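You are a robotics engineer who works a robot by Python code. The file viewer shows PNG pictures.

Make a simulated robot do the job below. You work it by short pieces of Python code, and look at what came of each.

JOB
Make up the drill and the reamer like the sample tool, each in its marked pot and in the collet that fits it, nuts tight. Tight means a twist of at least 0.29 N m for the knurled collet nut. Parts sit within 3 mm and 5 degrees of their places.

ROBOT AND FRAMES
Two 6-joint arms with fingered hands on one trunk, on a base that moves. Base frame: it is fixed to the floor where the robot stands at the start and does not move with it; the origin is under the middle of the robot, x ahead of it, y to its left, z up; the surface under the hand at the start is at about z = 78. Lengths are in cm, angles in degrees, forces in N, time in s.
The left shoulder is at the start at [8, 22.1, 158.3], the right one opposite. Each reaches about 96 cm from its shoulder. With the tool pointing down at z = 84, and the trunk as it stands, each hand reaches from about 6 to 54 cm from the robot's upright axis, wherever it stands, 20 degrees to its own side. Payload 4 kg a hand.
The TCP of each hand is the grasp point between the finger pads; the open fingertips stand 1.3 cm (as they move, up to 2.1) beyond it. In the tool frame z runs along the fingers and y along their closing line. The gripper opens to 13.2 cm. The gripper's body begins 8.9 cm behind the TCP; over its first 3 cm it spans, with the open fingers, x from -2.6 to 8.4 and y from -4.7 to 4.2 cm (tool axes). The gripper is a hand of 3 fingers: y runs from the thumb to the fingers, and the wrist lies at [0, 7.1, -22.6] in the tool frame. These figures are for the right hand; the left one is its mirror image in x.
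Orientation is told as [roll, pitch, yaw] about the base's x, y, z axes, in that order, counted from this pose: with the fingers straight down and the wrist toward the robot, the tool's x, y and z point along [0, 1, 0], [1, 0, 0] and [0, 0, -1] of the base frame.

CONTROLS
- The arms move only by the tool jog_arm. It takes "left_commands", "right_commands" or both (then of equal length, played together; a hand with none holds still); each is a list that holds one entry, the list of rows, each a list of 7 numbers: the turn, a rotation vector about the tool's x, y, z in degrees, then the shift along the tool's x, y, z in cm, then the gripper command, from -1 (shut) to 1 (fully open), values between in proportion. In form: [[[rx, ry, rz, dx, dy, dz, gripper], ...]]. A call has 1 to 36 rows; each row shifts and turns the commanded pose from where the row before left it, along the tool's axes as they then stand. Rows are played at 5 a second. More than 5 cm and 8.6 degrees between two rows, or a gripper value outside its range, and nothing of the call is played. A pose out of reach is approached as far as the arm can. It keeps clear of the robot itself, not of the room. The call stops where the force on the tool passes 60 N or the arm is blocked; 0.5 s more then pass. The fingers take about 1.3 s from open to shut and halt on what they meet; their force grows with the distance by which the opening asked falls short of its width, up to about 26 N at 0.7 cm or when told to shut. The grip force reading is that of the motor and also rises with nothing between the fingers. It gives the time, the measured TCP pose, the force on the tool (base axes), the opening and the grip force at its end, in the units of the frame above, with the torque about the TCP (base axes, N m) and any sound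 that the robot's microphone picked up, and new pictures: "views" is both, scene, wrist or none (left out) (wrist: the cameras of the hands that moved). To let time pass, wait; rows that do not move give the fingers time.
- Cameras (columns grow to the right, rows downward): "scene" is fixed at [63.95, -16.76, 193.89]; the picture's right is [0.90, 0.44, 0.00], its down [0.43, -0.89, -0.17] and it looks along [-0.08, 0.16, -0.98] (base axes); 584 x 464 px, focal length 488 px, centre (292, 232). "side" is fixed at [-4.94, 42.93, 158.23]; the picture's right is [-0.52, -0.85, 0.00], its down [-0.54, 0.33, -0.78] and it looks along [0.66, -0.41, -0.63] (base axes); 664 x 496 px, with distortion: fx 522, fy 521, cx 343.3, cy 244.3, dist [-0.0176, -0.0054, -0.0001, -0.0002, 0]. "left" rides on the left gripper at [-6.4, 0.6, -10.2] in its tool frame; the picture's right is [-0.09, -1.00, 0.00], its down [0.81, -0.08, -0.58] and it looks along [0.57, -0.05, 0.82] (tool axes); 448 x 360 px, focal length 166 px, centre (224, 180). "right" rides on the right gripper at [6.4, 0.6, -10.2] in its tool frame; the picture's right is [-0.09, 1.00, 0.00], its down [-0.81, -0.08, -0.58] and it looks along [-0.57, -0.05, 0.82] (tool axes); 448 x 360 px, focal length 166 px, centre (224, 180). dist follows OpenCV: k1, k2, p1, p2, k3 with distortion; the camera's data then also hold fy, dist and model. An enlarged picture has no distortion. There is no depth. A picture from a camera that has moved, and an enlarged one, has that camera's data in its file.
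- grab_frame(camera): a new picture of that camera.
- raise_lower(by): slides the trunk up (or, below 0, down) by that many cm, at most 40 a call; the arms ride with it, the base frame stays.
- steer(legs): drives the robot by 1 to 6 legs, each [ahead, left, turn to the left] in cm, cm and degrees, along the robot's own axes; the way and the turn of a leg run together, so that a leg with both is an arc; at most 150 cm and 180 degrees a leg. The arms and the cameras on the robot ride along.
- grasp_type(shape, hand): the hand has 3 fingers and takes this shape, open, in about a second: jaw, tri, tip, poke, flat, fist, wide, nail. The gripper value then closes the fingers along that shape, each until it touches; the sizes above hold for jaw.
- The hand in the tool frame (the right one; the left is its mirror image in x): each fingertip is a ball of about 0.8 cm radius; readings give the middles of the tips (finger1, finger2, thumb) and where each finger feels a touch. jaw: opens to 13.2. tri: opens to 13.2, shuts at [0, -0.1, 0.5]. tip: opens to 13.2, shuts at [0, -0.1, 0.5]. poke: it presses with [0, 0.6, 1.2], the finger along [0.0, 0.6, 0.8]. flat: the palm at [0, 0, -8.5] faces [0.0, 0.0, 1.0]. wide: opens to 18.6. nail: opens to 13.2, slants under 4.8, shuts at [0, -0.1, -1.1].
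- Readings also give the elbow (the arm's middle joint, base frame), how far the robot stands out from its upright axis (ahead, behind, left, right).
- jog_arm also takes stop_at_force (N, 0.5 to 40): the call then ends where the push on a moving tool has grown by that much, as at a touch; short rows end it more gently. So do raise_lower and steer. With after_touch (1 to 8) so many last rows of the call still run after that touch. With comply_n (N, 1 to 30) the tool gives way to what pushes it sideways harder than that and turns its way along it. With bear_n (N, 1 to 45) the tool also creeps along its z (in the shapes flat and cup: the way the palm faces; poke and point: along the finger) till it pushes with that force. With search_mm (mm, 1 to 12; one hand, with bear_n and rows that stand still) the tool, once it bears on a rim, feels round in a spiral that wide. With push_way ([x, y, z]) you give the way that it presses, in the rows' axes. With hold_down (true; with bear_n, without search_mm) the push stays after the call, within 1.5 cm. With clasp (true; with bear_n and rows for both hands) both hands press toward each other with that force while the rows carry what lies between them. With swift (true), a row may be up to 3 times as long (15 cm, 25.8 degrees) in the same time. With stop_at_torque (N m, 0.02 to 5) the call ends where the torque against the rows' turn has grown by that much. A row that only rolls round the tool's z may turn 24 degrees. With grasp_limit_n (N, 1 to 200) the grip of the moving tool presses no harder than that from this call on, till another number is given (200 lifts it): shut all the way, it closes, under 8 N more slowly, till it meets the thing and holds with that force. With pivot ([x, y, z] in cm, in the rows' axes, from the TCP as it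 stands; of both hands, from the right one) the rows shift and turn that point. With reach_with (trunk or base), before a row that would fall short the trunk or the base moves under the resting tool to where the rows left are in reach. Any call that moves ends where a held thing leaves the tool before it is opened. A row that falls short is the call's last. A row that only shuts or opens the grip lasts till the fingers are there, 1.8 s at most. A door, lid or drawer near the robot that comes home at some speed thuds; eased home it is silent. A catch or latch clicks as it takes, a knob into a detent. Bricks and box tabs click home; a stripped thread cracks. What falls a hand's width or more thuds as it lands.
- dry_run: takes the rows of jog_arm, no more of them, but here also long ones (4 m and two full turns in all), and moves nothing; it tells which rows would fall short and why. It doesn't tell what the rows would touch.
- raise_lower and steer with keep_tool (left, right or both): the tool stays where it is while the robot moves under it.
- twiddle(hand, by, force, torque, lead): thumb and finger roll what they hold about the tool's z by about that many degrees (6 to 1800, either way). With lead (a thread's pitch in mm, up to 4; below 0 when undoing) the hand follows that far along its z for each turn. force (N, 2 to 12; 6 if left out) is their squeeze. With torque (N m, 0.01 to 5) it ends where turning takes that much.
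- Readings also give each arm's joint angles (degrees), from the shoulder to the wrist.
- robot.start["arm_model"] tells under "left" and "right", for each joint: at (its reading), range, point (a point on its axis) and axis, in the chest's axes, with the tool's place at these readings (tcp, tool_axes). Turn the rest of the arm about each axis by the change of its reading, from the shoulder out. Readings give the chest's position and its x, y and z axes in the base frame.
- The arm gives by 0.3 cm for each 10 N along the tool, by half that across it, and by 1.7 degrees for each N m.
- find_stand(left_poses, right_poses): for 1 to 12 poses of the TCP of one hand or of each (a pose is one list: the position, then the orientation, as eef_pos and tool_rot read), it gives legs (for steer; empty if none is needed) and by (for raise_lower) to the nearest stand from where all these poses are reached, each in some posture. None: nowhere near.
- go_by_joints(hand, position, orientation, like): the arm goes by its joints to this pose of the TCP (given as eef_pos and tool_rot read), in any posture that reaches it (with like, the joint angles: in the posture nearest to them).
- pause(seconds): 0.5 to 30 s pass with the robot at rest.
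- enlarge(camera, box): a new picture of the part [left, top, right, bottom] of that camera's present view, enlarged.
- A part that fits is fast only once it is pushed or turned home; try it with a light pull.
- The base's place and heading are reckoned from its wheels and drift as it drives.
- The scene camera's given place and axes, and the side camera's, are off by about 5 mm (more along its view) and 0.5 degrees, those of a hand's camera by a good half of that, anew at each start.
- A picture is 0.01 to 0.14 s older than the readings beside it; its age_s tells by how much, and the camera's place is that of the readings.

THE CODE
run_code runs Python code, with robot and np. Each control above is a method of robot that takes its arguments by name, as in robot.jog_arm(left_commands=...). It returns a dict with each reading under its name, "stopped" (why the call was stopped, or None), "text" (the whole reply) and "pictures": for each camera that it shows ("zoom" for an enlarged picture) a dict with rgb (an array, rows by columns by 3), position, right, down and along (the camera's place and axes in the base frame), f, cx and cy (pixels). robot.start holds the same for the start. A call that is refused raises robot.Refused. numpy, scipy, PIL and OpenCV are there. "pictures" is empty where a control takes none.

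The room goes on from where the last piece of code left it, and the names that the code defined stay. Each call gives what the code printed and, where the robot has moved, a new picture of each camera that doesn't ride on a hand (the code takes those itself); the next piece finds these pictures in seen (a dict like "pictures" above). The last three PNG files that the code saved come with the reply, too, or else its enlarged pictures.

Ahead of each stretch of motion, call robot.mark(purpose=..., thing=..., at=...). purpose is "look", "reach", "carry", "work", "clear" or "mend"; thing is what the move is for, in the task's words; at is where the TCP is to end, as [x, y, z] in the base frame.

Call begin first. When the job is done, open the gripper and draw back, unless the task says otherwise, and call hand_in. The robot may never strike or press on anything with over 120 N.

Request:
begin()

```text
The code runs in /workdir/runs/start0.
clock: 0.0
left_eef_pos: [63.63, 24.39, 100.6]
left_tool_rot: [0.1, 0.1, 0.0]
left_force: [0.3, -0.9, 0.2]
left_ft_torque: [0.01, 0.02, 0.0]
left_opening: 13.17
left_grip_force: 0.1
left_shape: jaw
left_fingertips: [[-1.15, 7.36, 0.48], [1.22, 7.36, 0.46], [0.02, -7.51, 0.45]]
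left_joint angles: [2.2, 47.3, 0.0, 28.1, -1.5, -115.3, -2.3]
left_elbow: [38.12, 22.96, 135.82]
right_eef_pos: [63.37, -25.03, 100.57]
right_tool_rot: [0.1, 0.2, 0.0]
right_force: [-0.1, 0.3, -0.2]
right_ft_torque: [0.0, -0.02, 0.0]
right_opening: 13.21
right_grip_force: 0.1
right_shape: jaw
right_fingertips: [[1.12, 7.46, 0.45], [-1.22, 7.45, 0.44], [-0.01, -7.53, 0.39]]
right_joint angles: [2.7, 46.4, 0.0, 30.0, -2.0, -116.1, -3.0]
right_elbow: [37.66, -23.46, 135.34]
trunk travel left (down, up): [-83.6, 0.4]
robot x, y, heading: [0.02, 0.01, 0.3]
stands out: [76.3, 29.0, 29.5, 29.6]
chest position: [0.7, -0.09, 158.37]
chest axes: [[1.0, 0.0, -0.0039], [0.0, 1.0, 0.0], [0.0039, 0.0, 1.0]]
at 0 s; pictures: scene, side
```

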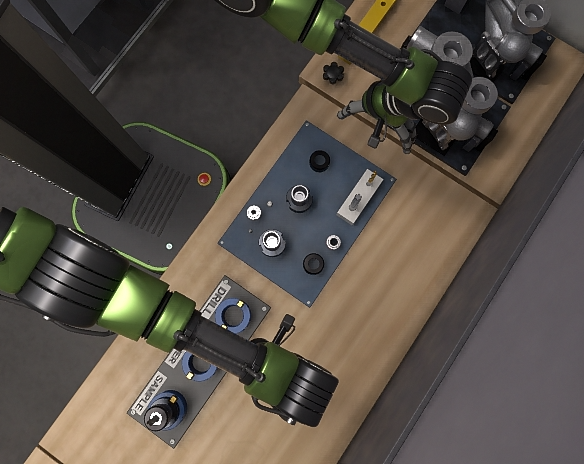

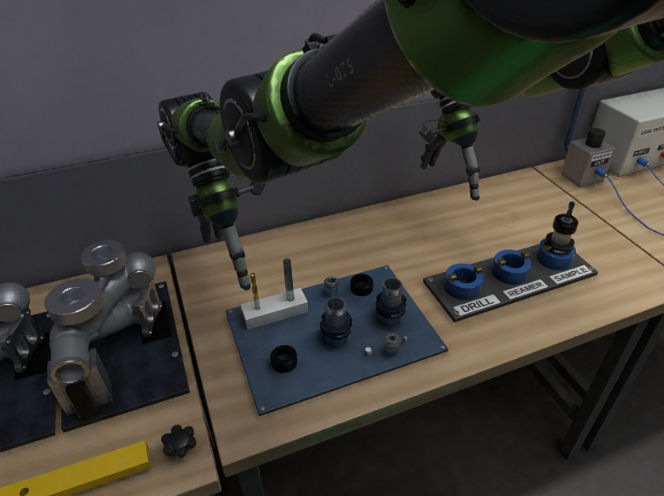

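```python
from PIL import Image
import cv2, json
print(robot.start.keys())
print(robot.start['arm_model'])
def save(p,name):
    Image.fromarray(p['rgb']).save(name)
def zoom(cam,box,name):
    r=robot.enlarge(camera=cam,box=box)
    p=r['pictures']['zoom']; save(p,name); 
    return p
z1=zoom('scene',[210,110,410,310],'z1.png')
z2=zoom('side',[215,240,455,420],'z2.png')
z3=zoom('side',[415,185,615,335],'z3.png')
print({k:v for k,v in z1.items() if k!='rgb'}, z1['rgb'].shape)
print({k:v for k,v in z2.items() if k!='rgb'}, z2['rgb'].shape)
```

```text
dict_keys(['stopped', 'text', 'clock', 'left_eef_pos', 'left_tool_rot', 'left_force', 'left_ft_torque', 'left_opening', 'left_grip_force', 'left_shape', 'left_fingertips', 'left_joint angles', 'left_elbow', 'right_eef_pos', 'right_tool_rot', 'right_force', 'right_ft_torque', 'right_opening', 'right_grip_force', 'right_shape', 'right_fingertips', 'right_joint angles', 'right_elbow', 'trunk travel left (down, up)', 'robot x, y, heading', 'stands out', 'chest position', 'chest axes', 'pictures', 'arm_model'])
{'left': {'at': [2.16, 47.33, 0.0, 28.1, -1.54, -115.26, -2.33], 'range': [[-107.0, 107.0], [-66.0, 124.0], [0.0, 0.0], [2.0, 147.0], [-164.0, 164.0], [-115.0, 115.0], [-172.0, 172.0]], 'point': [[7.34, 22.09, 10.4], [7.38, 22.09, 0.04], [15.68, 22.4, -7.55], [37.59, 23.22, -22.47], [47.25, 23.58, -28.86], [69.77, 24.43, -34.62], [65.3, 24.43, -40.01]], 'axis': [[-0.0039, 0.0, 1.0], [0.0377, -0.9993, 0.0002], [0.0, 0.0, 0.0], [0.0377, -0.9993, 0.0002], [-0.9681, -0.0365, 0.2478], [0.031, -0.9992, -0.0259], [0.6379, -0.0002, 0.7701]], 'slides': [False, False, False, False, False, False, False], 'tcp': [62.84, 24.43, -57.22], 'tool_axes': [[0.0003, 1.0, 0.0], [1.0, -0.0003, 0.0063], [0.0063, 0.0, -1.0]]}, 'right': {'at': [2.74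, 46.35, 0.0, 29.96, -1.96, -116.12, -2.96], 'range': [[-107.0, 107.0], [-66.0, 124.0], [0.0, 0.0], [2.0, 147.0], [-164.0, 164.0], [-115.0, 115.0], [-172.0, 172.0]], 'point': [[7.34, -22.08, 10.4], [7.38, -22.08, 0.04], [15.55, -22.47, -7.69], [37.2, -23.5, -22.98], [46.94, -23.97, -29.22], [69.53, -25.05, -34.63], [65.07, -25.05, -40.02]], 'axis': [[0.0039, 0.0, -1.0], [-0.0478, -0.9989, -0.0002], [0.0, 0.0, 0.0], [-0.0478, -0.9989, -0.0002], [0.9714, -0.0464, -0.2329], [-0.0398, -0.9987, 0.033], [-0.6379, -0.0001, -0.7701]], 'slides': [False, False, False, False, False, False, False], 'tcp': [62.61, -25.05, -57.24], 'tool_axes': [[0.0, 1.0, -0.0001], [1.0, 0.0, 0.0064], [0.0064, -0.0001, -1.0]]}}
{'position': array([ 63.95, -16.76, 193.89]), 'right': array([0.8988, 0.4383, 0.    ]), 'down': array([ 0.4317, -0.8853, -0.1731]), 'along': array([-0.0759,  0.1556, -0.9849]), 'f': 1131.4, 'cx': 250.2, 'cy': 283.0, 'age_s': 0.028} (464, 584, 3)
{'position': array([ -4.94,  42.93, 158.23]), 'right': array([-0.5232, -0.8522,  0.    ]), 'down': array([-0.5356,  0.3288, -0.7778]), 'along': array([ 0.6629, -0.407 , -0.6285]), 'f': 1437.3, 'cx': 354.8, 'cy': 11.7, 'age_s': 0.045} (498, 664, 3)
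at 0 s; pictures: z1.png, z2.png, z3.png
```

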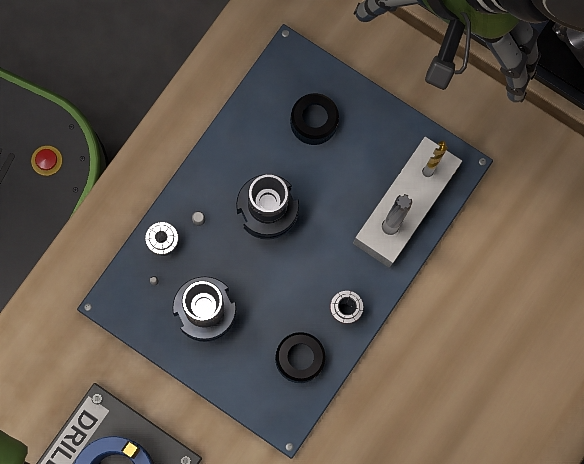

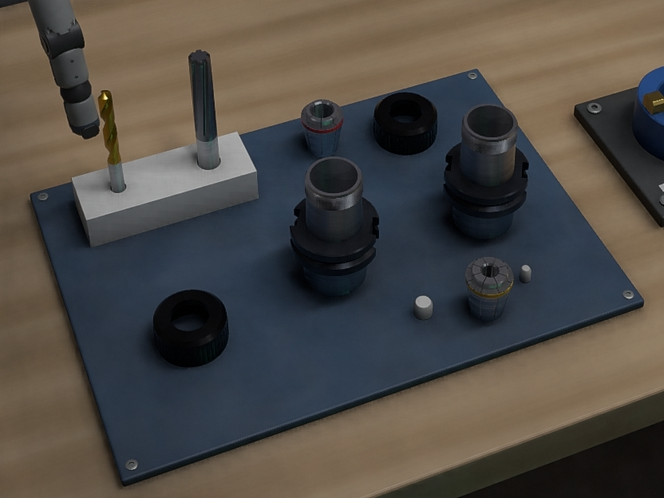

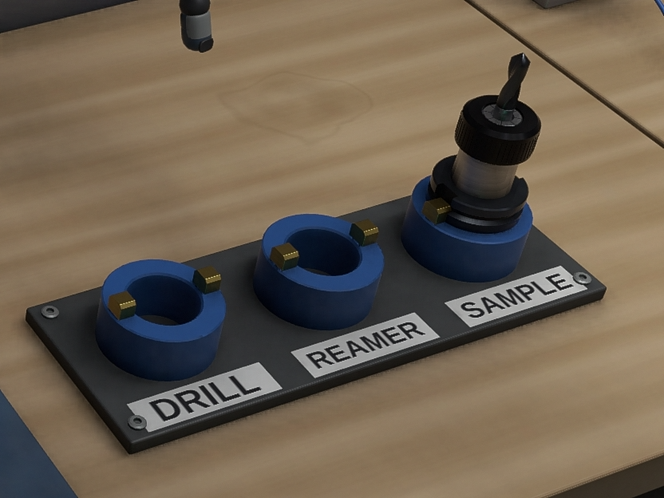

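```python
a=zoom('side',[520,190,610,280],'z1.png')
b=zoom('side',[310,270,420,365],'z2.png')
c=zoom('scene',[120,360,220,450],'z3.png')
```

```text
at 0 s; pictures: z1.png, z2.png, z3.png
```

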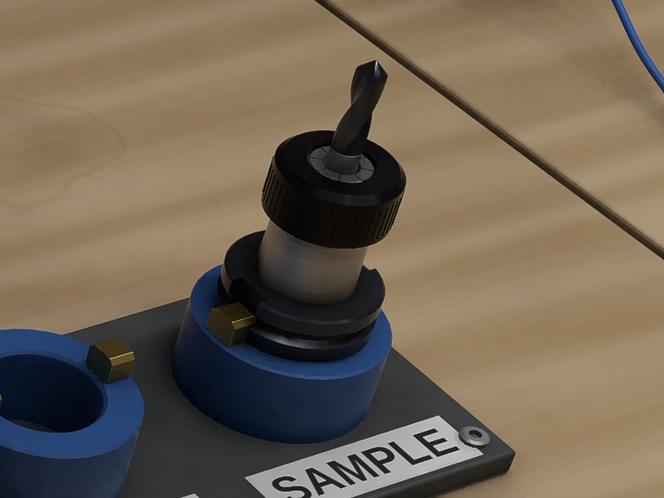

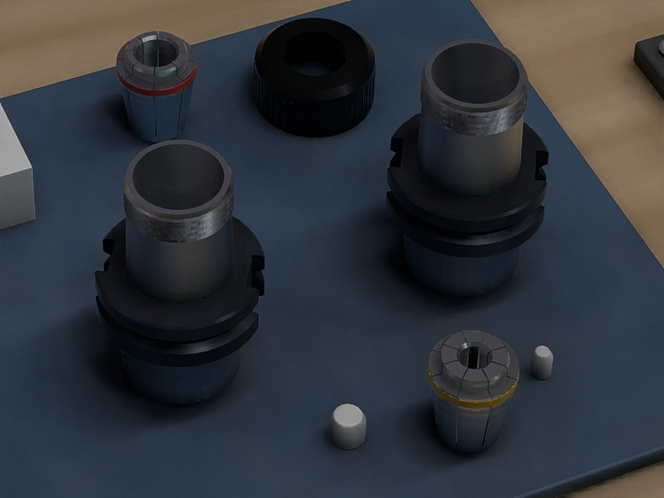

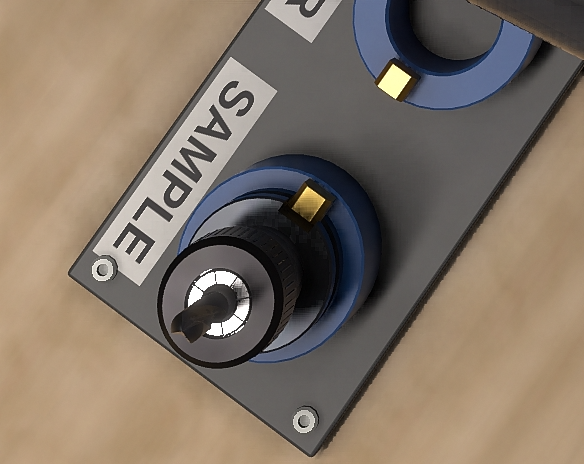

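```python
d=zoom('scene',[235,175,335,265],'z1.png')
e=zoom('scene',[170,285,270,390],'z2.png')
f=zoom('scene',[295,160,395,280],'z3.png')
```

```text
at 0 s; pictures: z1.png, z2.png, z3.png
```

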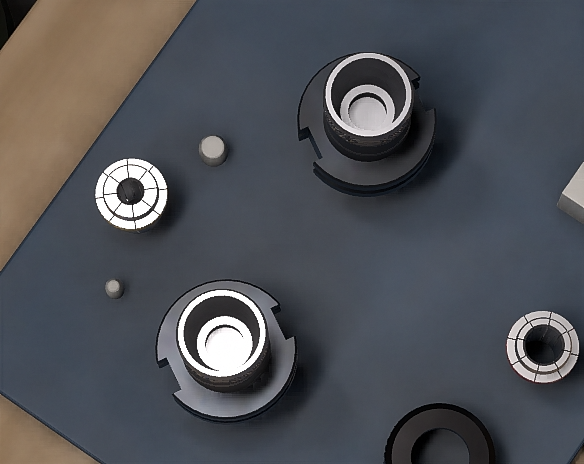

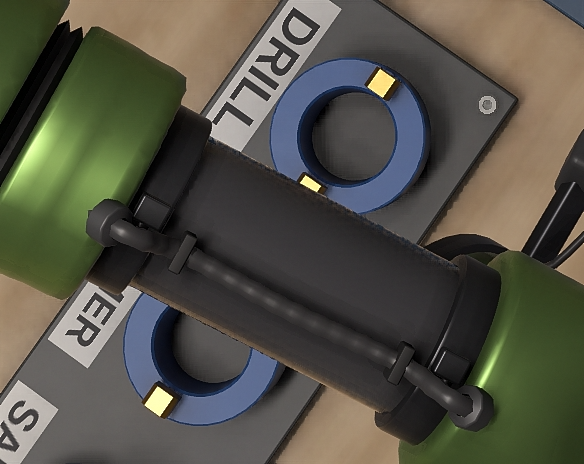

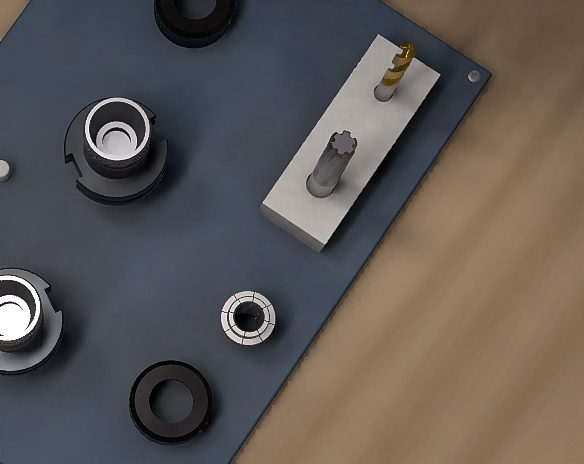

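```python
def cam(p): return {k:(np.array(p[k],float) if k in('position','right','down','along') else p[k]) for k in('position','right','down','along','f','cx','cy')}
def ray(p,u,v):
    d=p['along']+p['right']*(u-p['cx'])/p['f']+p['down']*(v-p['cy'])/p['f']
    return p['position'],d/np.linalg.norm(d)
def proj(p,X):
    d=np.asarray(X,float)-p['position']; z=d@p['along']
    return np.stack([p['cx']+p['f']*(d@p['right'])/z,p['cy']+p['f']*(d@p['down'])/z],-1)
def onz(p,u,v,z):
    o,d=ray(p,u,v); return o+d*(z-o[2])/d[2]
def tri(rs):
    A=np.zeros((3,3));b=np.zeros(3)
    for o,d in rs:
        M=np.eye(3)-np.outer(d,d);A+=M;b+=M@o
    X=np.linalg.solve(A,b)
    return X,[round(float(np.linalg.norm(np.cross(X-o,d))),2) for o,d in rs]
def mosaic(camname,box,S=6):
    base=robot.grab_frame(camera=camname)['pictures'][camname]
    H,W=base['rgb'].shape[:2]
    F=base['f']*S
    cx=(base['cx']-box[0])*S; cy=(base['cy']-box[1])*S
    OW,OH=(box[2]-box[0])*S,(box[3]-box[1])*S
    out=np.zeros((OH,OW,3),np.float32); wt=np.zeros((OH,OW),np.float32)
    tw,th=W//S,H//S
    xs=np.linspace(box[0],box[2]-tw,max(1,int(np.ceil((box[2]-box[0]-8)/(tw-8))))).round().astype(int)
    ys=np.linspace(box[1],box[3]-th,max(1,int(np.ceil((box[3]-box[1]-8)/(th-8))))).round().astype(int)
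    for x in xs:
        for y in ys:
            p=robot.enlarge(camera=camname,box=[int(x),int(y),int(x+tw),int(y+th)])['pictures']['zoom']
            s=F/p['f']
            # pixel centres at +0.5
            M=np.array([[s,0,cx-0.5-s*(p['cx']-0.5)],[0,s,cy-0.5-s*(p['cy']-0.5)]])
            im=cv2.warpAffine(p['rgb'].astype(np.float32),M,(OW,OH),flags=cv2.INTER_LINEAR,borderMode=cv2.BORDER_REPLICATE)
            m=cv2.warpAffine(np.ones(p['rgb'].shape[:2],np.float32),M,(OW,OH))>0.99
            out+=im*m[...,None]; wt+=m
    out/=np.maximum(wt,1)[...,None]
    c=cam(p); c.update(f=F,cx=cx,cy=cy,rgb=out.clip(0,255).astype(np.uint8))
    return c
import time
t=time.time()
SC=mosaic('scene',[115,110,405,455])
SD=mosaic('side',[215,190,610,425])
print(time.time()-t, SC['rgb'].shape,SD['rgb'].shape)
def gam(a,g=0.6): return (255*(a/255.)**g).astype(np.uint8)
Image.fromarray(gam(SC['rgb'])).save('SC.png'); Image.fromarray(gam(SD['rgb'])).save('SD.png')
```

```text
52.7000367641449 (2070, 1740, 3) (1410, 2370, 3)
at 0 s; pictures: none, as the robot has not moved
```

View /workdir/runs/start0/SC.png

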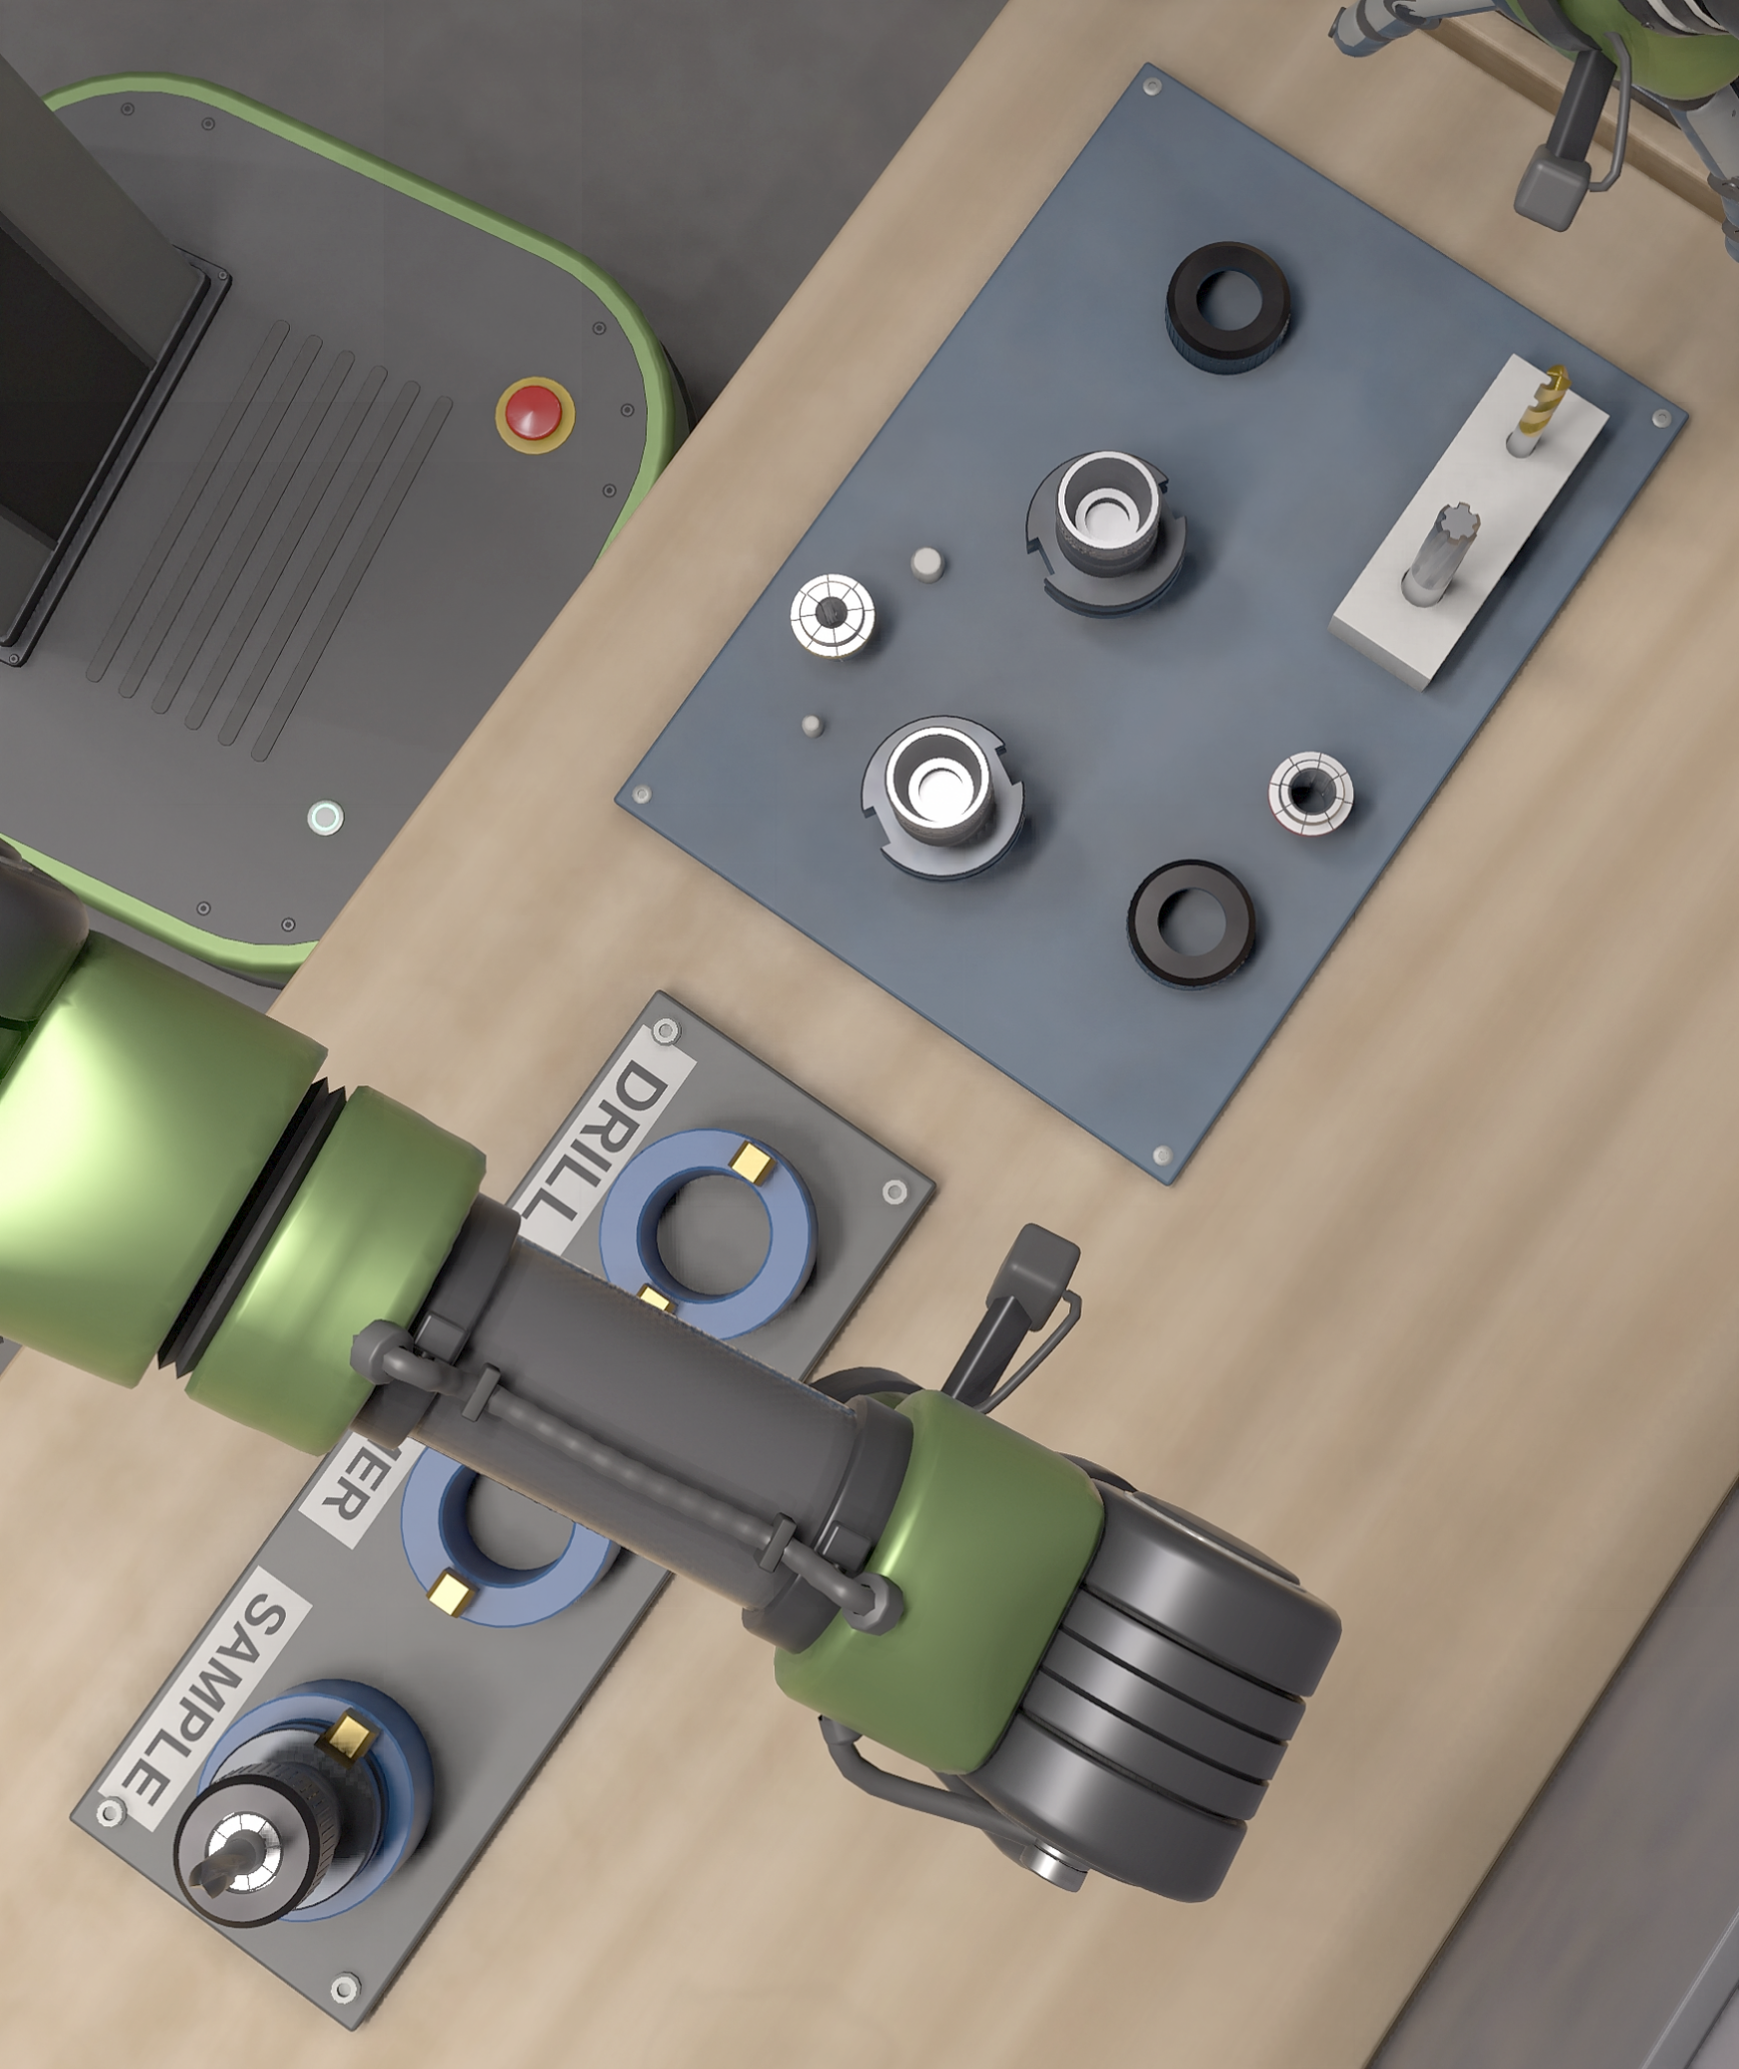

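View /workdir/runs/start0/SD.png

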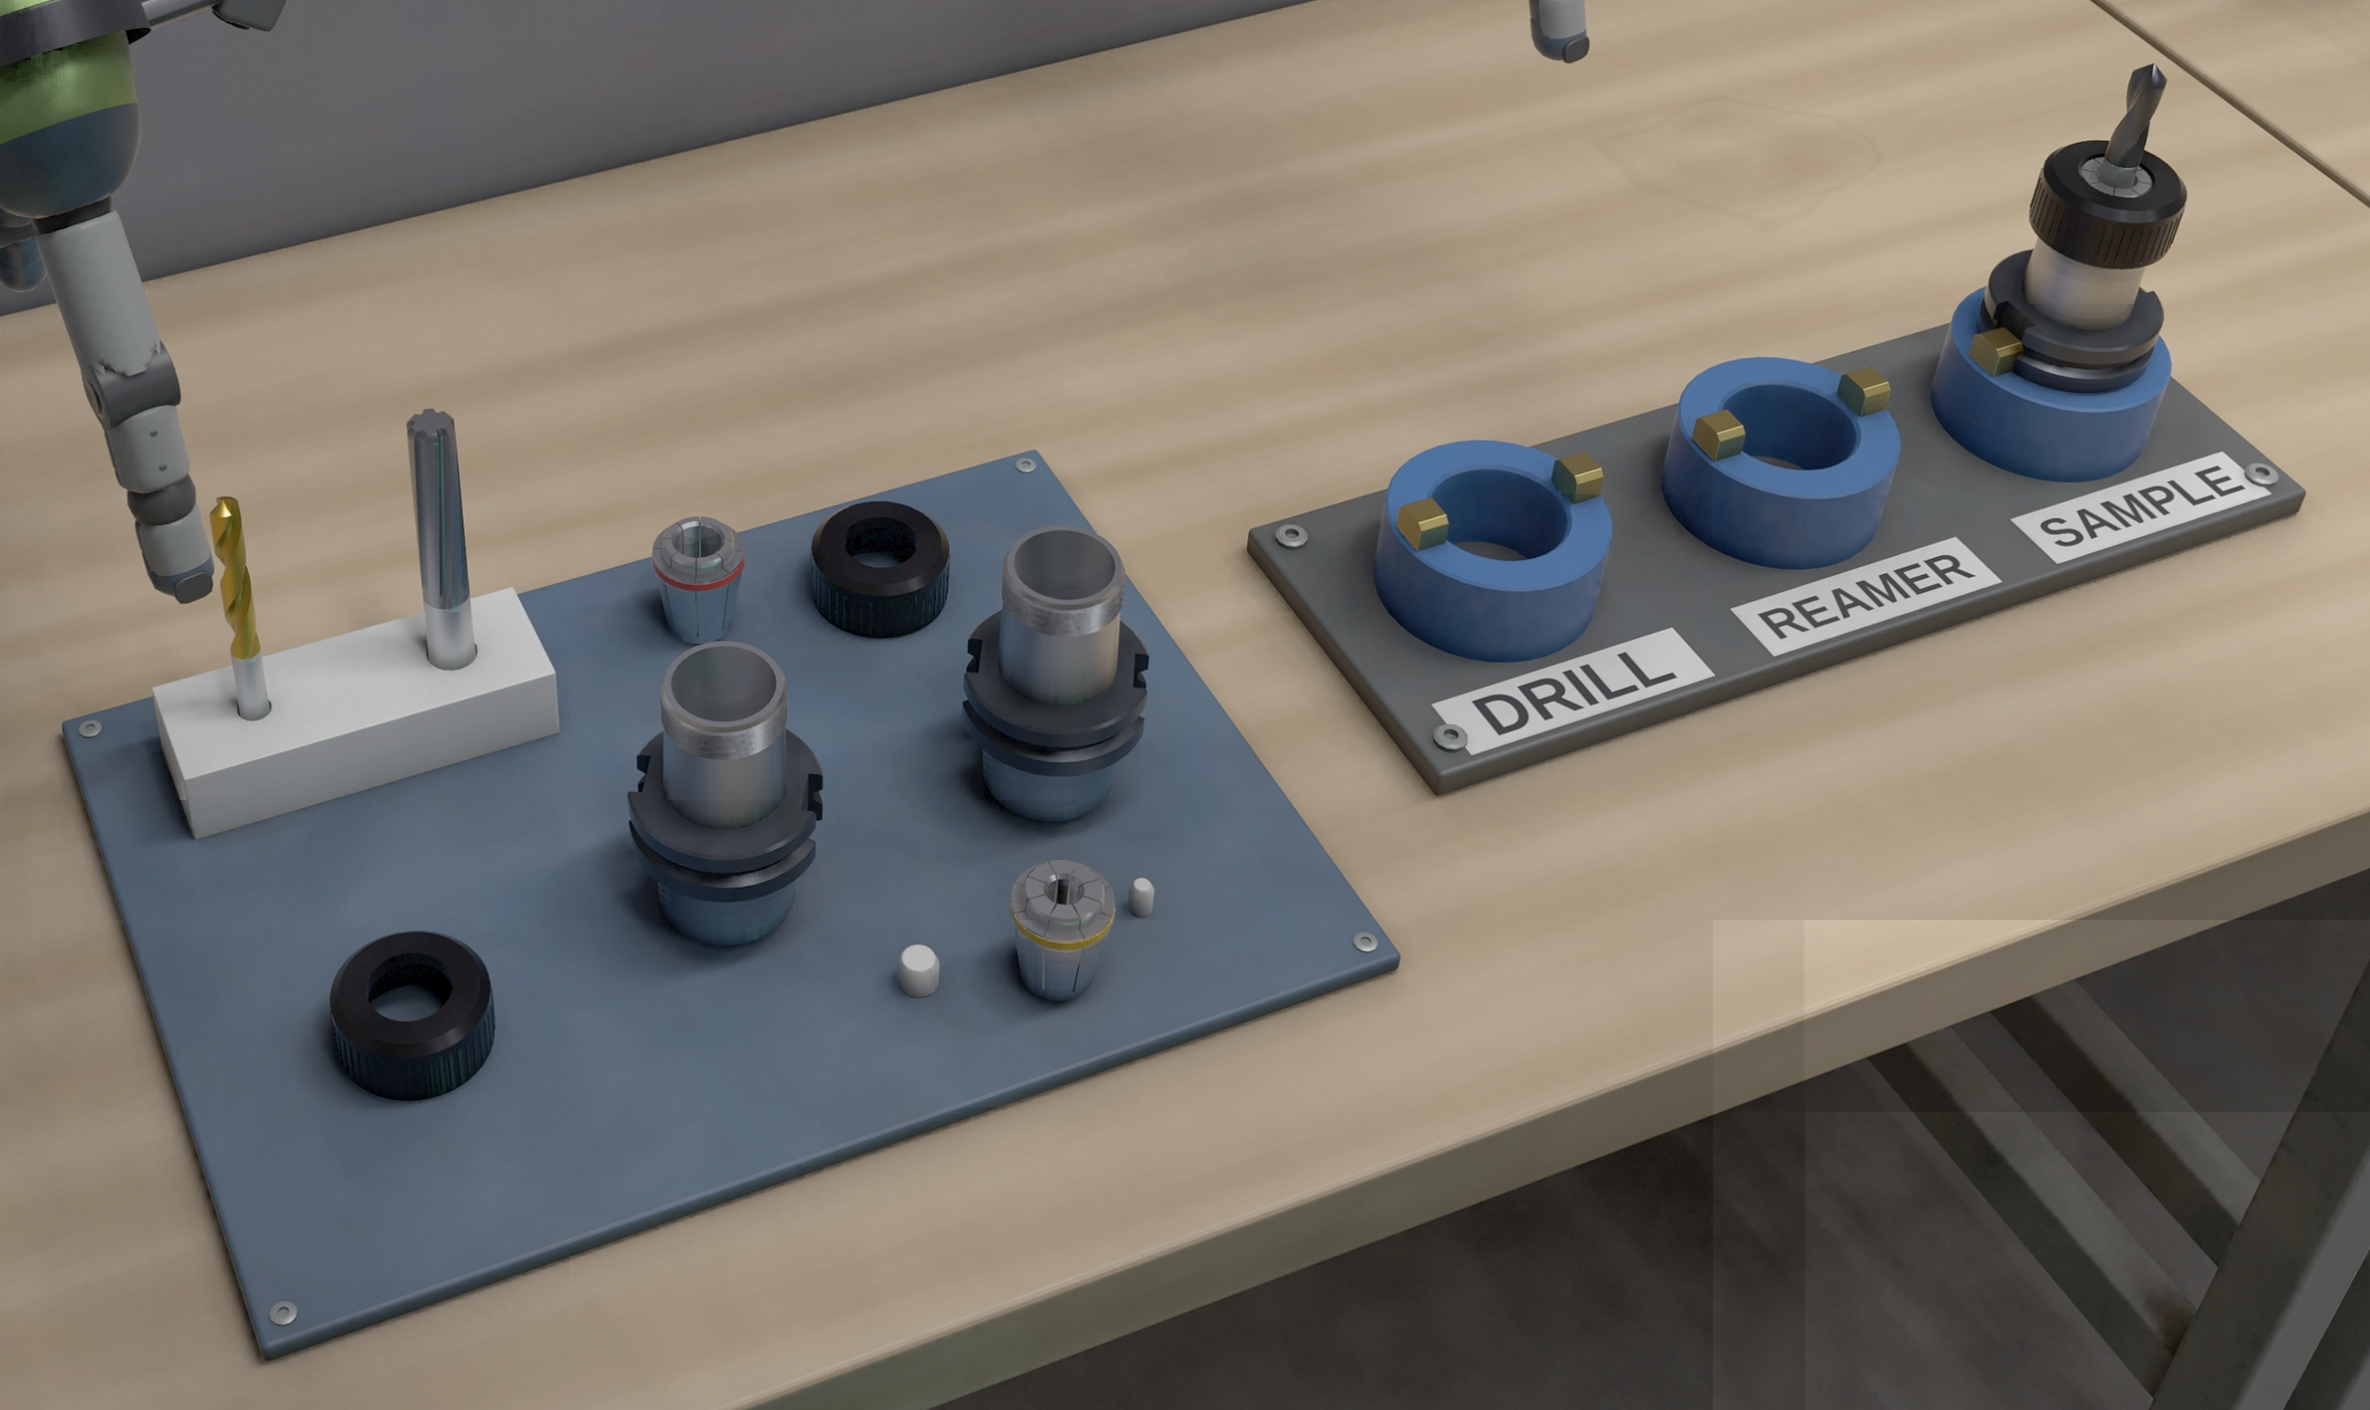

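```python
pr=robot.grab_frame(camera='right')['pictures']['right']; pl=robot.grab_frame(camera='left')['pictures']['left']
Image.fromarray(gam(pr['rgb'])).resize((896,720)).save('z1.png');Image.fromarray(gam(pl['rgb'])).resize((896,720)).save('z2.png')
print(cam(pr),cam(pl))
pts={'m_fr':((1163,1156),(1025,464)),'m_nr':((642,794),(1365,941)),'m_nl':((1153,86),(283,1312)),'m_fl':((1663,418),(90,728)),
'p_nl':((667,1031),(1450,735)),'p_fl':((895,1192),(1291,534)),'p_nr':((110,1813),(2261,473)),
'pegL':((927,562),(918,957)),'pegS':((812,724),(1142,886)),
'hA':((1108,500),(724,683)),'hB':((938,778),(1063,564)),'cY':((832,613),(1063,886)),'cR':((1312,793),(698,538)),
'nA':((1230,299),(410,987)),'nB':((1192,922),(880,541)),'drill':((1560,368),(226,499)),'ream':((1461,521),(431,421)),
'drillhole':((1522,443),(254,708)),'reamhole':((1424,586),(452,653)),
'potD':((706,1236),(1499,515)),'kD1':((752,1164),(1423,514)),'kR2':((450,1594),(1865,381)),'stip':((208,1882),(2154,66)),'snut':((244,1852),(2116,176))}
for k,(a,b) in pts.items():
    X,e=tri([ray(SC,*a),ray(SD,*b)]); print(k,X.round(2),e)
```

```text
{'position': array([ 63.87, -18.65, 110.78]), 'right': array([ 9.958e-01, -9.190e-02, -6.000e-04]), 'down': array([-0.0748, -0.8149,  0.5746]), 'along': array([-0.0533, -0.5722, -0.8184]), 'f': 166.1, 'cx': 224.0, 'cy': 180.0} {'position': array([ 64.16,  18.18, 110.67]), 'right': array([-0.9958, -0.0918,  0.0013]), 'down': array([-0.0744,  0.8145,  0.5753]), 'along': array([-0.0538,  0.5728, -0.818 ]), 'f': 166.1, 'cx': 224.0, 'cy': 180.0}
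m_fr [ 65.95 -11.95  79.48] [0.0, 0.0]
m_nr [41.32 -8.12 79.27] [0.09, 0.09]
m_nl [46.75 27.41 79.61] [0.17, 0.17]
m_fl [71.34 23.52 79.69] [0.03, 0.03]
p_nl [ 46.54 -16.07  79.8 ] [0.02, 0.02]
p_fl [ 57.26 -17.73  79.92] [0.01, 0.01]
p_nr [ 41.07 -51.09  79.65] [0.18, 0.18]
pegL [47.47  5.09 80.47] [0.14, 0.14]
pegS [46.26 -2.77 80.3 ] [0.1, 0.1]
hA [53.67  8.44 89.14] [0.13, 0.13]
hB [52.64 -3.61 89.06] [0.11, 0.11]
cY [45.49  1.1  83.38] [0.13, 0.13]
cR [65.1   2.8  83.47] [0.07, 0.07]
nA [53.72 19.75 81.87] [0.12, 0.12]
nB [63.08 -3.5  81.86] [0.04, 0.04]
drill [66.42 19.2  92.07] [0.01, 0.01]
ream [65.59 12.31 92.79] [0.05, 0.05]
drillhole [66.59 19.18 82.5 ] [0.05, 0.05]
reamhole [65.55 12.3  82.38] [0.06, 0.06]
potD [ 51.79 -22.29  82.95] [0.05, 0.05]
kD1 [ 52.3  -19.09  84.12] [0.02, 0.02]
kR2 [ 49.4  -37.68  84.12] [0.08, 0.08]
stip [ 48.03 -46.83  95.62] [0.25, 0.25]
snut [ 47.97 -46.84  90.84] [0.14, 0.14]
at 0 s; pictures: z1.png, z2.png
```

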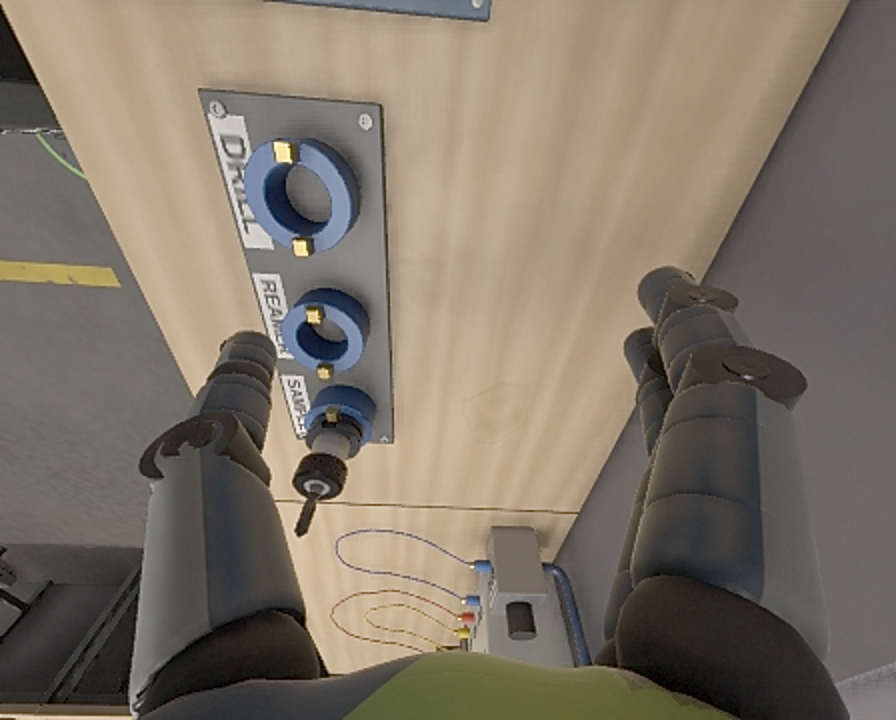

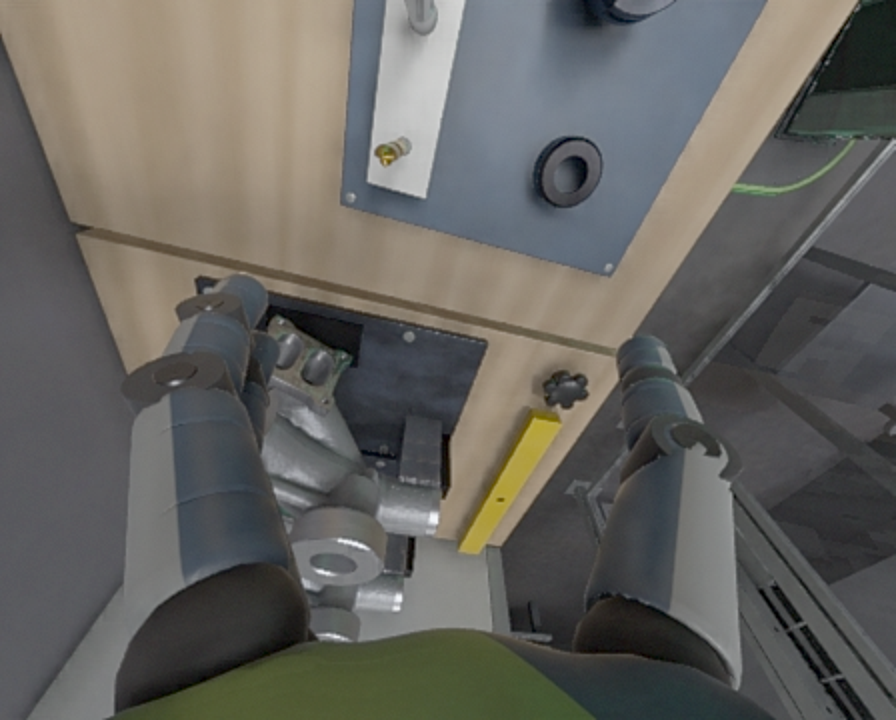

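```python
R0=mosaic('right',[85,0,260,280],S=4); L0=mosaic('left',[160,0,330,150],S=4)
Image.fromarray(gam(R0['rgb'],0.8)).save('z1.png'); Image.fromarray(gam(L0['rgb'],0.8)).save('z2.png')
```

```text
at 0 s; pictures: z1.png, z2.png
```

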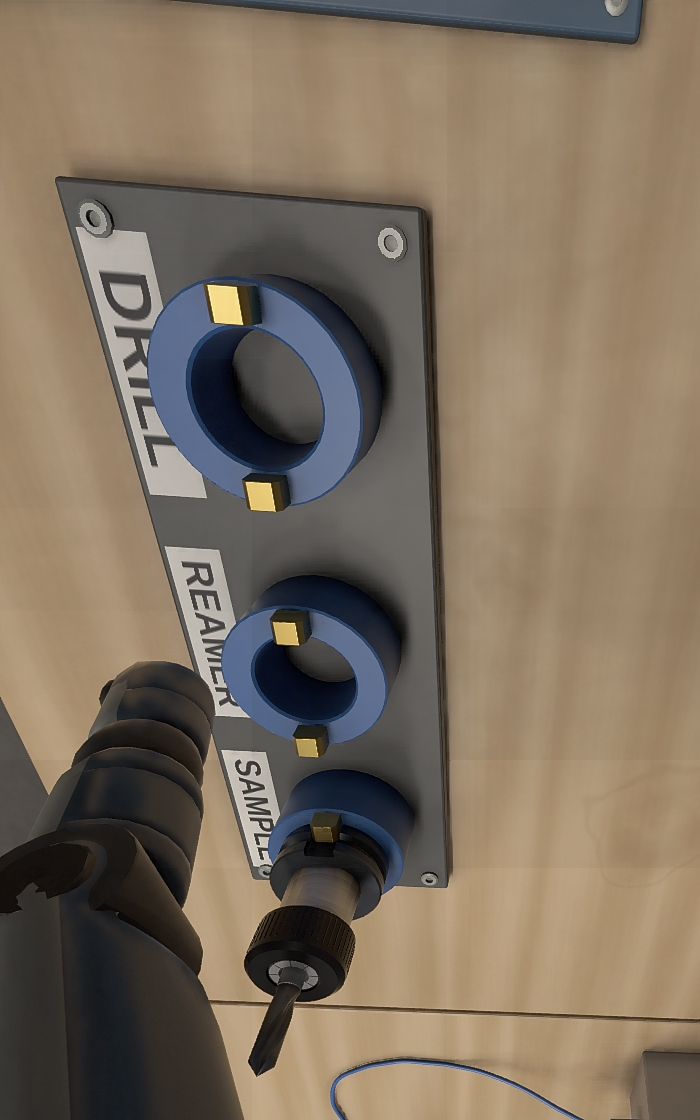

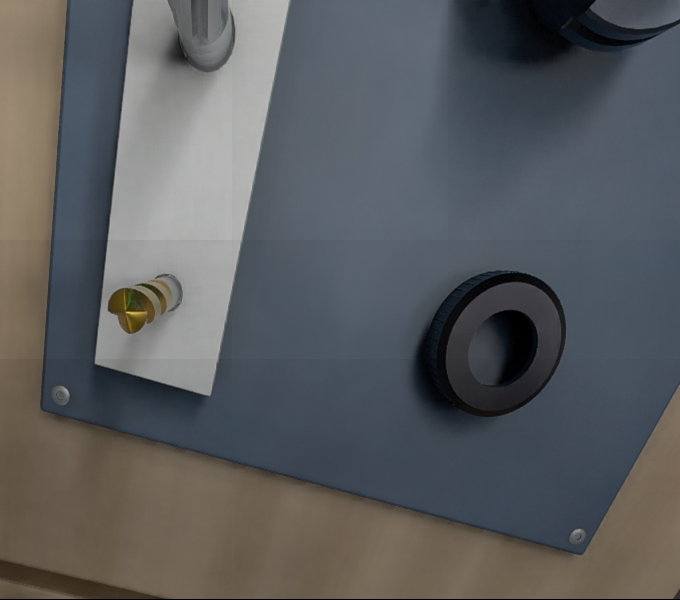

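```python
from scipy.optimize import least_squares
from scipy.spatial.transform import Rotation as Rot
np.set_printoptions(precision=2,suppress=True,linewidth=160)
views={'SC':(SC,'scene'),'SD':(SD,'side'),'R0':(R0,'right'),'L0':(L0,'left')}
obs=[]
for k,(a,b) in pts.items():
    s=3.0 if k in('drill','stip','drillhole','reamhole','potD','snut','pegL','pegS') else 1.5
    obs.append(('SC',k,a,s)); obs.append(('SD',k,b,s))
obs+= [('SC','p_fr',(345,1989),1.5),('SC','kD2',(655,1302),4),('SD','kD2',(1579,467),1.5),('SD','kR1',(1718,423),1.5),('SC','kS1',(351,1737),2),('SD','kS1',(1996,340),2),
 ('SC','b_nl',(1515,354),1.5),('SC','b_fl',(1610,415),1.5),('SD','b_nl',(188,778),1.5),('SD','b_fl',(153,688),1.5),('SC','b_nr',(1336,616),1.5),('SD','b_nr',(556,673),1.5),('SC','b_fr',(1429,678),1.5),('SD','b_fr',(513,588),1.5)]
obs+= [('R0','p_nl',(93,218),1),('R0','p_fl',(391,243),1),('R0','p_fr',(429,879),1),('R0','m_fr',(616,3),2),('R0','kD1',(224,303),1),('R0','kD2',(260,496),1),('R0','kR1',(286,633),1),('R0','kR2',(308,746),1),('R0','kS1',(324,833),1.5),('R0','stip',(260,1075),2),('R0','snut',(293,975),2),
 ('L0','m_fl',(60,396),1),('L0','m_nl',(578,537),1),('L0','b_fl',(95,363),1),('L0','b_nl',(211,396),1),('L0','drill',(128,312),2),('L0','nA',(503,348),1.5)]
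CN=['scene','side','right','left']
def corr(p,e):
    B=np.stack([p['right'],p['down'],p['along']],1)
    U,_,Vt=np.linalg.svd(B); B=U@Vt
    B2=B@Rot.from_rotvec(np.radians(e[3:])).as_matrix()
    q=dict(p); q.update(position=p['position']+B@e[:3],right=B2[:,0],down=B2[:,1],along=B2[:,2]); return q
SIG={'scene':[.3,.3,.7,.3,.3,.3],'side':[.3,.3,.7,.3,.3,.3],'right':[.17,.17,.3,.17,.17,.17],'left':[.17,.17,.3,.17,.17,.17]}
samez=[['m_fr','m_nr','m_nl','m_fl'],['p_nl','p_fl','p_nr','p_fr'],['kD1','kD2','kR1','kR2','kS1'],['b_nl','b_fl','b_nr','b_fr'],['hA','hB'],['nA','nB'],['cY','cR']]
samexy=[['stip','snut']]
known={}   # name -> (xyz, sigma xyz)
def BA(verbose=True):
    global E,P
    names=sorted({o[1] for o in obs}); ix={n:i for i,n in enumerate(names)}
    X0=[]
    for n in names:
        rs=[ray(views[o[0]][0],*o[2]) for o in obs if o[1]==n]
        X0.append(tri(rs)[0] if len(rs)>1 else known[n][0])
    vn=list(views); 
    def res(x,det=False):
        e={c:x[6*i:6*i+6] for i,c in enumerate(CN)}
        ve=x[24:24+6*len(vn)].reshape(-1,6); X=x[24+6*len(vn):].reshape(-1,3)
        cs={v:corr(views[v][0],e[views[v][1]]+ve[i]) for i,v in enumerate(vn)}
        r=[(proj(cs[v],X[ix[n]])-uv)/s for v,n,uv,s in obs]
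        if det: return r,cs
        r+= [e[c]/np.array(SIG[c]) for c in CN]
        r+= [ve[i]/(np.array([.03,.03,.03,.05,.05,.05]) if views[v][1] in('left','right') else 1e-3) for i,v in enumerate(vn)]
        for g in samez:
            z=np.array([X[ix[n],2] for n in g]); r.append((z-z.mean())/0.03)
        for a,b in samexy: r.append((X[ix[a],:2]-X[ix[b],:2])/0.05)
        for n,(x_,s) in known.items():
            if n in ix: r.append((X[ix[n]]-x_)/np.array(s))
        return np.concatenate(r)
    x0=np.concatenate([np.zeros(24+6*len(vn)),np.ravel(X0)])
    s=least_squares(res,x0,loss='soft_l1',f_scale=2,x_scale='jac')
    E={c:s.x[6*i:6*i+6] for i,c in enumerate(CN)}; o=24+6*len(vn)
    P={n:s.x[o+3*i:o+3*i+3] for n,i in ix.items()}
    C=np.linalg.inv(s.jac.T@s.jac); sd=np.sqrt(np.diag(C))
    r,cs=res(s.x,True)
    print('cost',s.cost,E)
    print('outliers',[(o_[0],o_[1],(ri*o_[3]).round(1)) for o_,ri in zip(obs,r) if np.abs(ri).max()>2])
    if verbose:
        for n,i in ix.items(): print(n,P[n],sd[o+3*i:o+3*i+3])
    return cs
CS=BA()
```

```text
cost 20.216799350208404 {'scene': array([ 0.26, -0.2 , -0.58, -0.15,  0.12,  0.56]), 'side': array([ 0.12, -0.16, -0.44, -0.09, -0.22,  0.07]), 'right': array([-0.05, -0.14,  0.16,  0.03,  0.05,  0.03]), 'left': array([ 0.  , -0.1 , -0.31,  0.06,  0.02, -0.04])}
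outliers []
b_fl [70.02 21.94 81.91] [0.15 0.19 0.3 ]
b_fr [67.91  9.19 81.91] [0.15 0.16 0.3 ]
b_nl [65.52 22.65 81.92] [0.14 0.19 0.3 ]
b_nr [63.52  9.87 81.89] [0.14 0.16 0.3 ]
cR [65.65  2.9  83.05] [0.14 0.16 0.29]
cY [45.83  1.28 83.05] [0.16 0.15 0.29]
drill [67.19 19.39 91.6 ] [0.14 0.18 0.28]
drillhole [67.32 19.41 81.93] [0.18 0.2  0.34]
hA [54.14  8.63 88.8 ] [0.14 0.15 0.26]
hB [53.   -3.48 88.8 ] [0.14 0.15 0.26]
kD1 [ 52.5  -18.95  83.98] [0.15 0.19 0.28]
kD2 [ 51.47 -25.33  83.98] [0.16 0.21 0.28]
kR1 [ 50.57 -31.31  83.99] [0.17 0.24 0.28]
kR2 [ 49.53 -37.66  83.97] [0.17 0.26 0.28]
kS1 [ 48.61 -43.62  83.98] [0.18 0.3  0.28]
m_fl [72.19 23.77 79.  ] [0.16 0.2  0.31]
m_fr [ 66.43 -12.    79.  ] [0.15 0.17 0.31]
m_nl [47.32 27.79 79.  ] [0.16 0.21 0.3 ]
m_nr [41.55 -7.95 79.  ] [0.18 0.17 0.3 ]
nA [54.29 20.02 81.39] [0.15 0.18 0.29]
nB [63.59 -3.45 81.4 ] [0.14 0.16 0.3 ]
p_fl [ 57.62 -17.71  79.55] [0.15 0.18 0.3 ]
p_fr [ 51.95 -52.74  79.55] [0.19 0.35 0.3 ]
p_nl [ 46.76 -15.95  79.55] [0.17 0.18 0.3 ]
p_nr [ 41.07 -51.03  79.55] [0.21 0.34 0.3 ]
pegL [47.86  5.29 80.08] [0.18 0.17 0.33]
pegS [46.57 -2.61 79.97] [0.18 0.17 0.34]
potD [ 52.02 -22.24  82.7 ] [0.18 0.22 0.33]
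ream [66.21 12.47 92.42] [0.14 0.16 0.25]
reamhole [66.21 12.47 81.86] [0.17 0.18 0.34]
snut [ 48.05 -46.83  90.71] [0.18 0.31 0.27]
stip [ 48.07 -46.83  95.57] [0.18 0.31 0.25]
at 0 s; pictures: none, as the robot has not moved
```

```python
def circ(c,r,z,n=90):
    t=np.linspace(0,2*np.pi,n); return np.stack([c[0]+r*np.cos(t),c[1]+r*np.sin(t),np.full(n,z)],1)
def overlay(p,ctr,half,circles=(),points=(),S=3,g=0.6,rgb=None):
    u=proj(p,ctr); x0,y0=int(u[0]-half[0]),int(u[1]-half[1])
    im=Image.fromarray(gam(p['rgb'],g)).crop((x0,y0,x0+2*half[0],y0+2*half[1])).resize((2*half[0]*S,2*half[1]*S),Image.BICUBIC)
    im=np.array(im)
    for c in circles:
        for q in (proj(p,circ(*c))-[x0,y0])*S: cv2.circle(im,(int(q[0]),int(q[1])),1,(255,0,0),-1)
    for X in points:
        q=(proj(p,X)-[x0,y0])*S; cv2.drawMarker(im,(int(q[0]),int(q[1])),(0,255,0),cv2.MARKER_CROSS,10,1)
    return im,(x0,y0)
def hcat(ims):
    H=max(i.shape[0] for i in ims); return np.concatenate([np.pad(i,((0,H-i.shape[0]),(0,0),(0,0))) for i in ims],1)
def sv(im,n): Image.fromarray(im).save(n)
sc,sd=CS['SC'],CS['SD']
h=P['hA']; cs_=[(h,1.65,88.8),(h,1.4,88.8),(h,1.6,87.6),(h,1.6,84.1),(h,2.6,84.1),(h,2.6,82.1),(h,1.8,78.9),(h,1.1,85.8),(h,0.8,85.2)]
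a,o1=overlay(sd,[h[0],h[1],84],(130,180),cs_); b,o2=overlay(sc,[h[0],h[1],84],(110,110),cs_,S=4); print(o1,o2); sv(hcat([a,b]),'z1.png')
ims=[]
for n in('cY','cR'):
    h=P[n]; cs_=[(h,0.95,83.05),(h,1.45,82.3),(h,1.0,78.9),(h,0.45 if n=='cY' else 0.65,83.05)]
    ims+= [overlay(sd,[h[0],h[1],81],(70,90),cs_)[0],overlay(sc,[h[0],h[1],82],(60,60),cs_)[0]]
sv(hcat(ims),'z2.png')
h=P['nA']; cs_=[(h,1.9,81.4),(h,1.1,81.4),(h,2.25,81.1),(h,2.25,78.9)]
ims=[overlay(sd,[h[0],h[1],80],(100,110),cs_,g=.4)[0]]
h=P['snut']; cs_=[(h,1.9,90.7),(h,1.1,90.7),(h,2.25,90.4),(h,2.25,88.2),(h,2.6,84.9),(h,2.6,82.9),(h,3.7,82.9),(h,3.7,79.4)]
ims+=[overlay(sd,[h[0],h[1],86],(170,220),cs_,S=2)[0]]
h=(P['kD1']+P['kD2'])/2; cs_=[(h,2.2,82.9),(h,3.7,82.9),(h,3.7,79.4)]
ims+=[overlay(CS['R0'],[h[0],h[1],82],(150,150),cs_,S=2)[0]]
sv(hcat(ims),'z3.png')
```

```text
(596, 609) (996, 420)
at 0 s; pictures: z1.png, z2.png, z3.png
```

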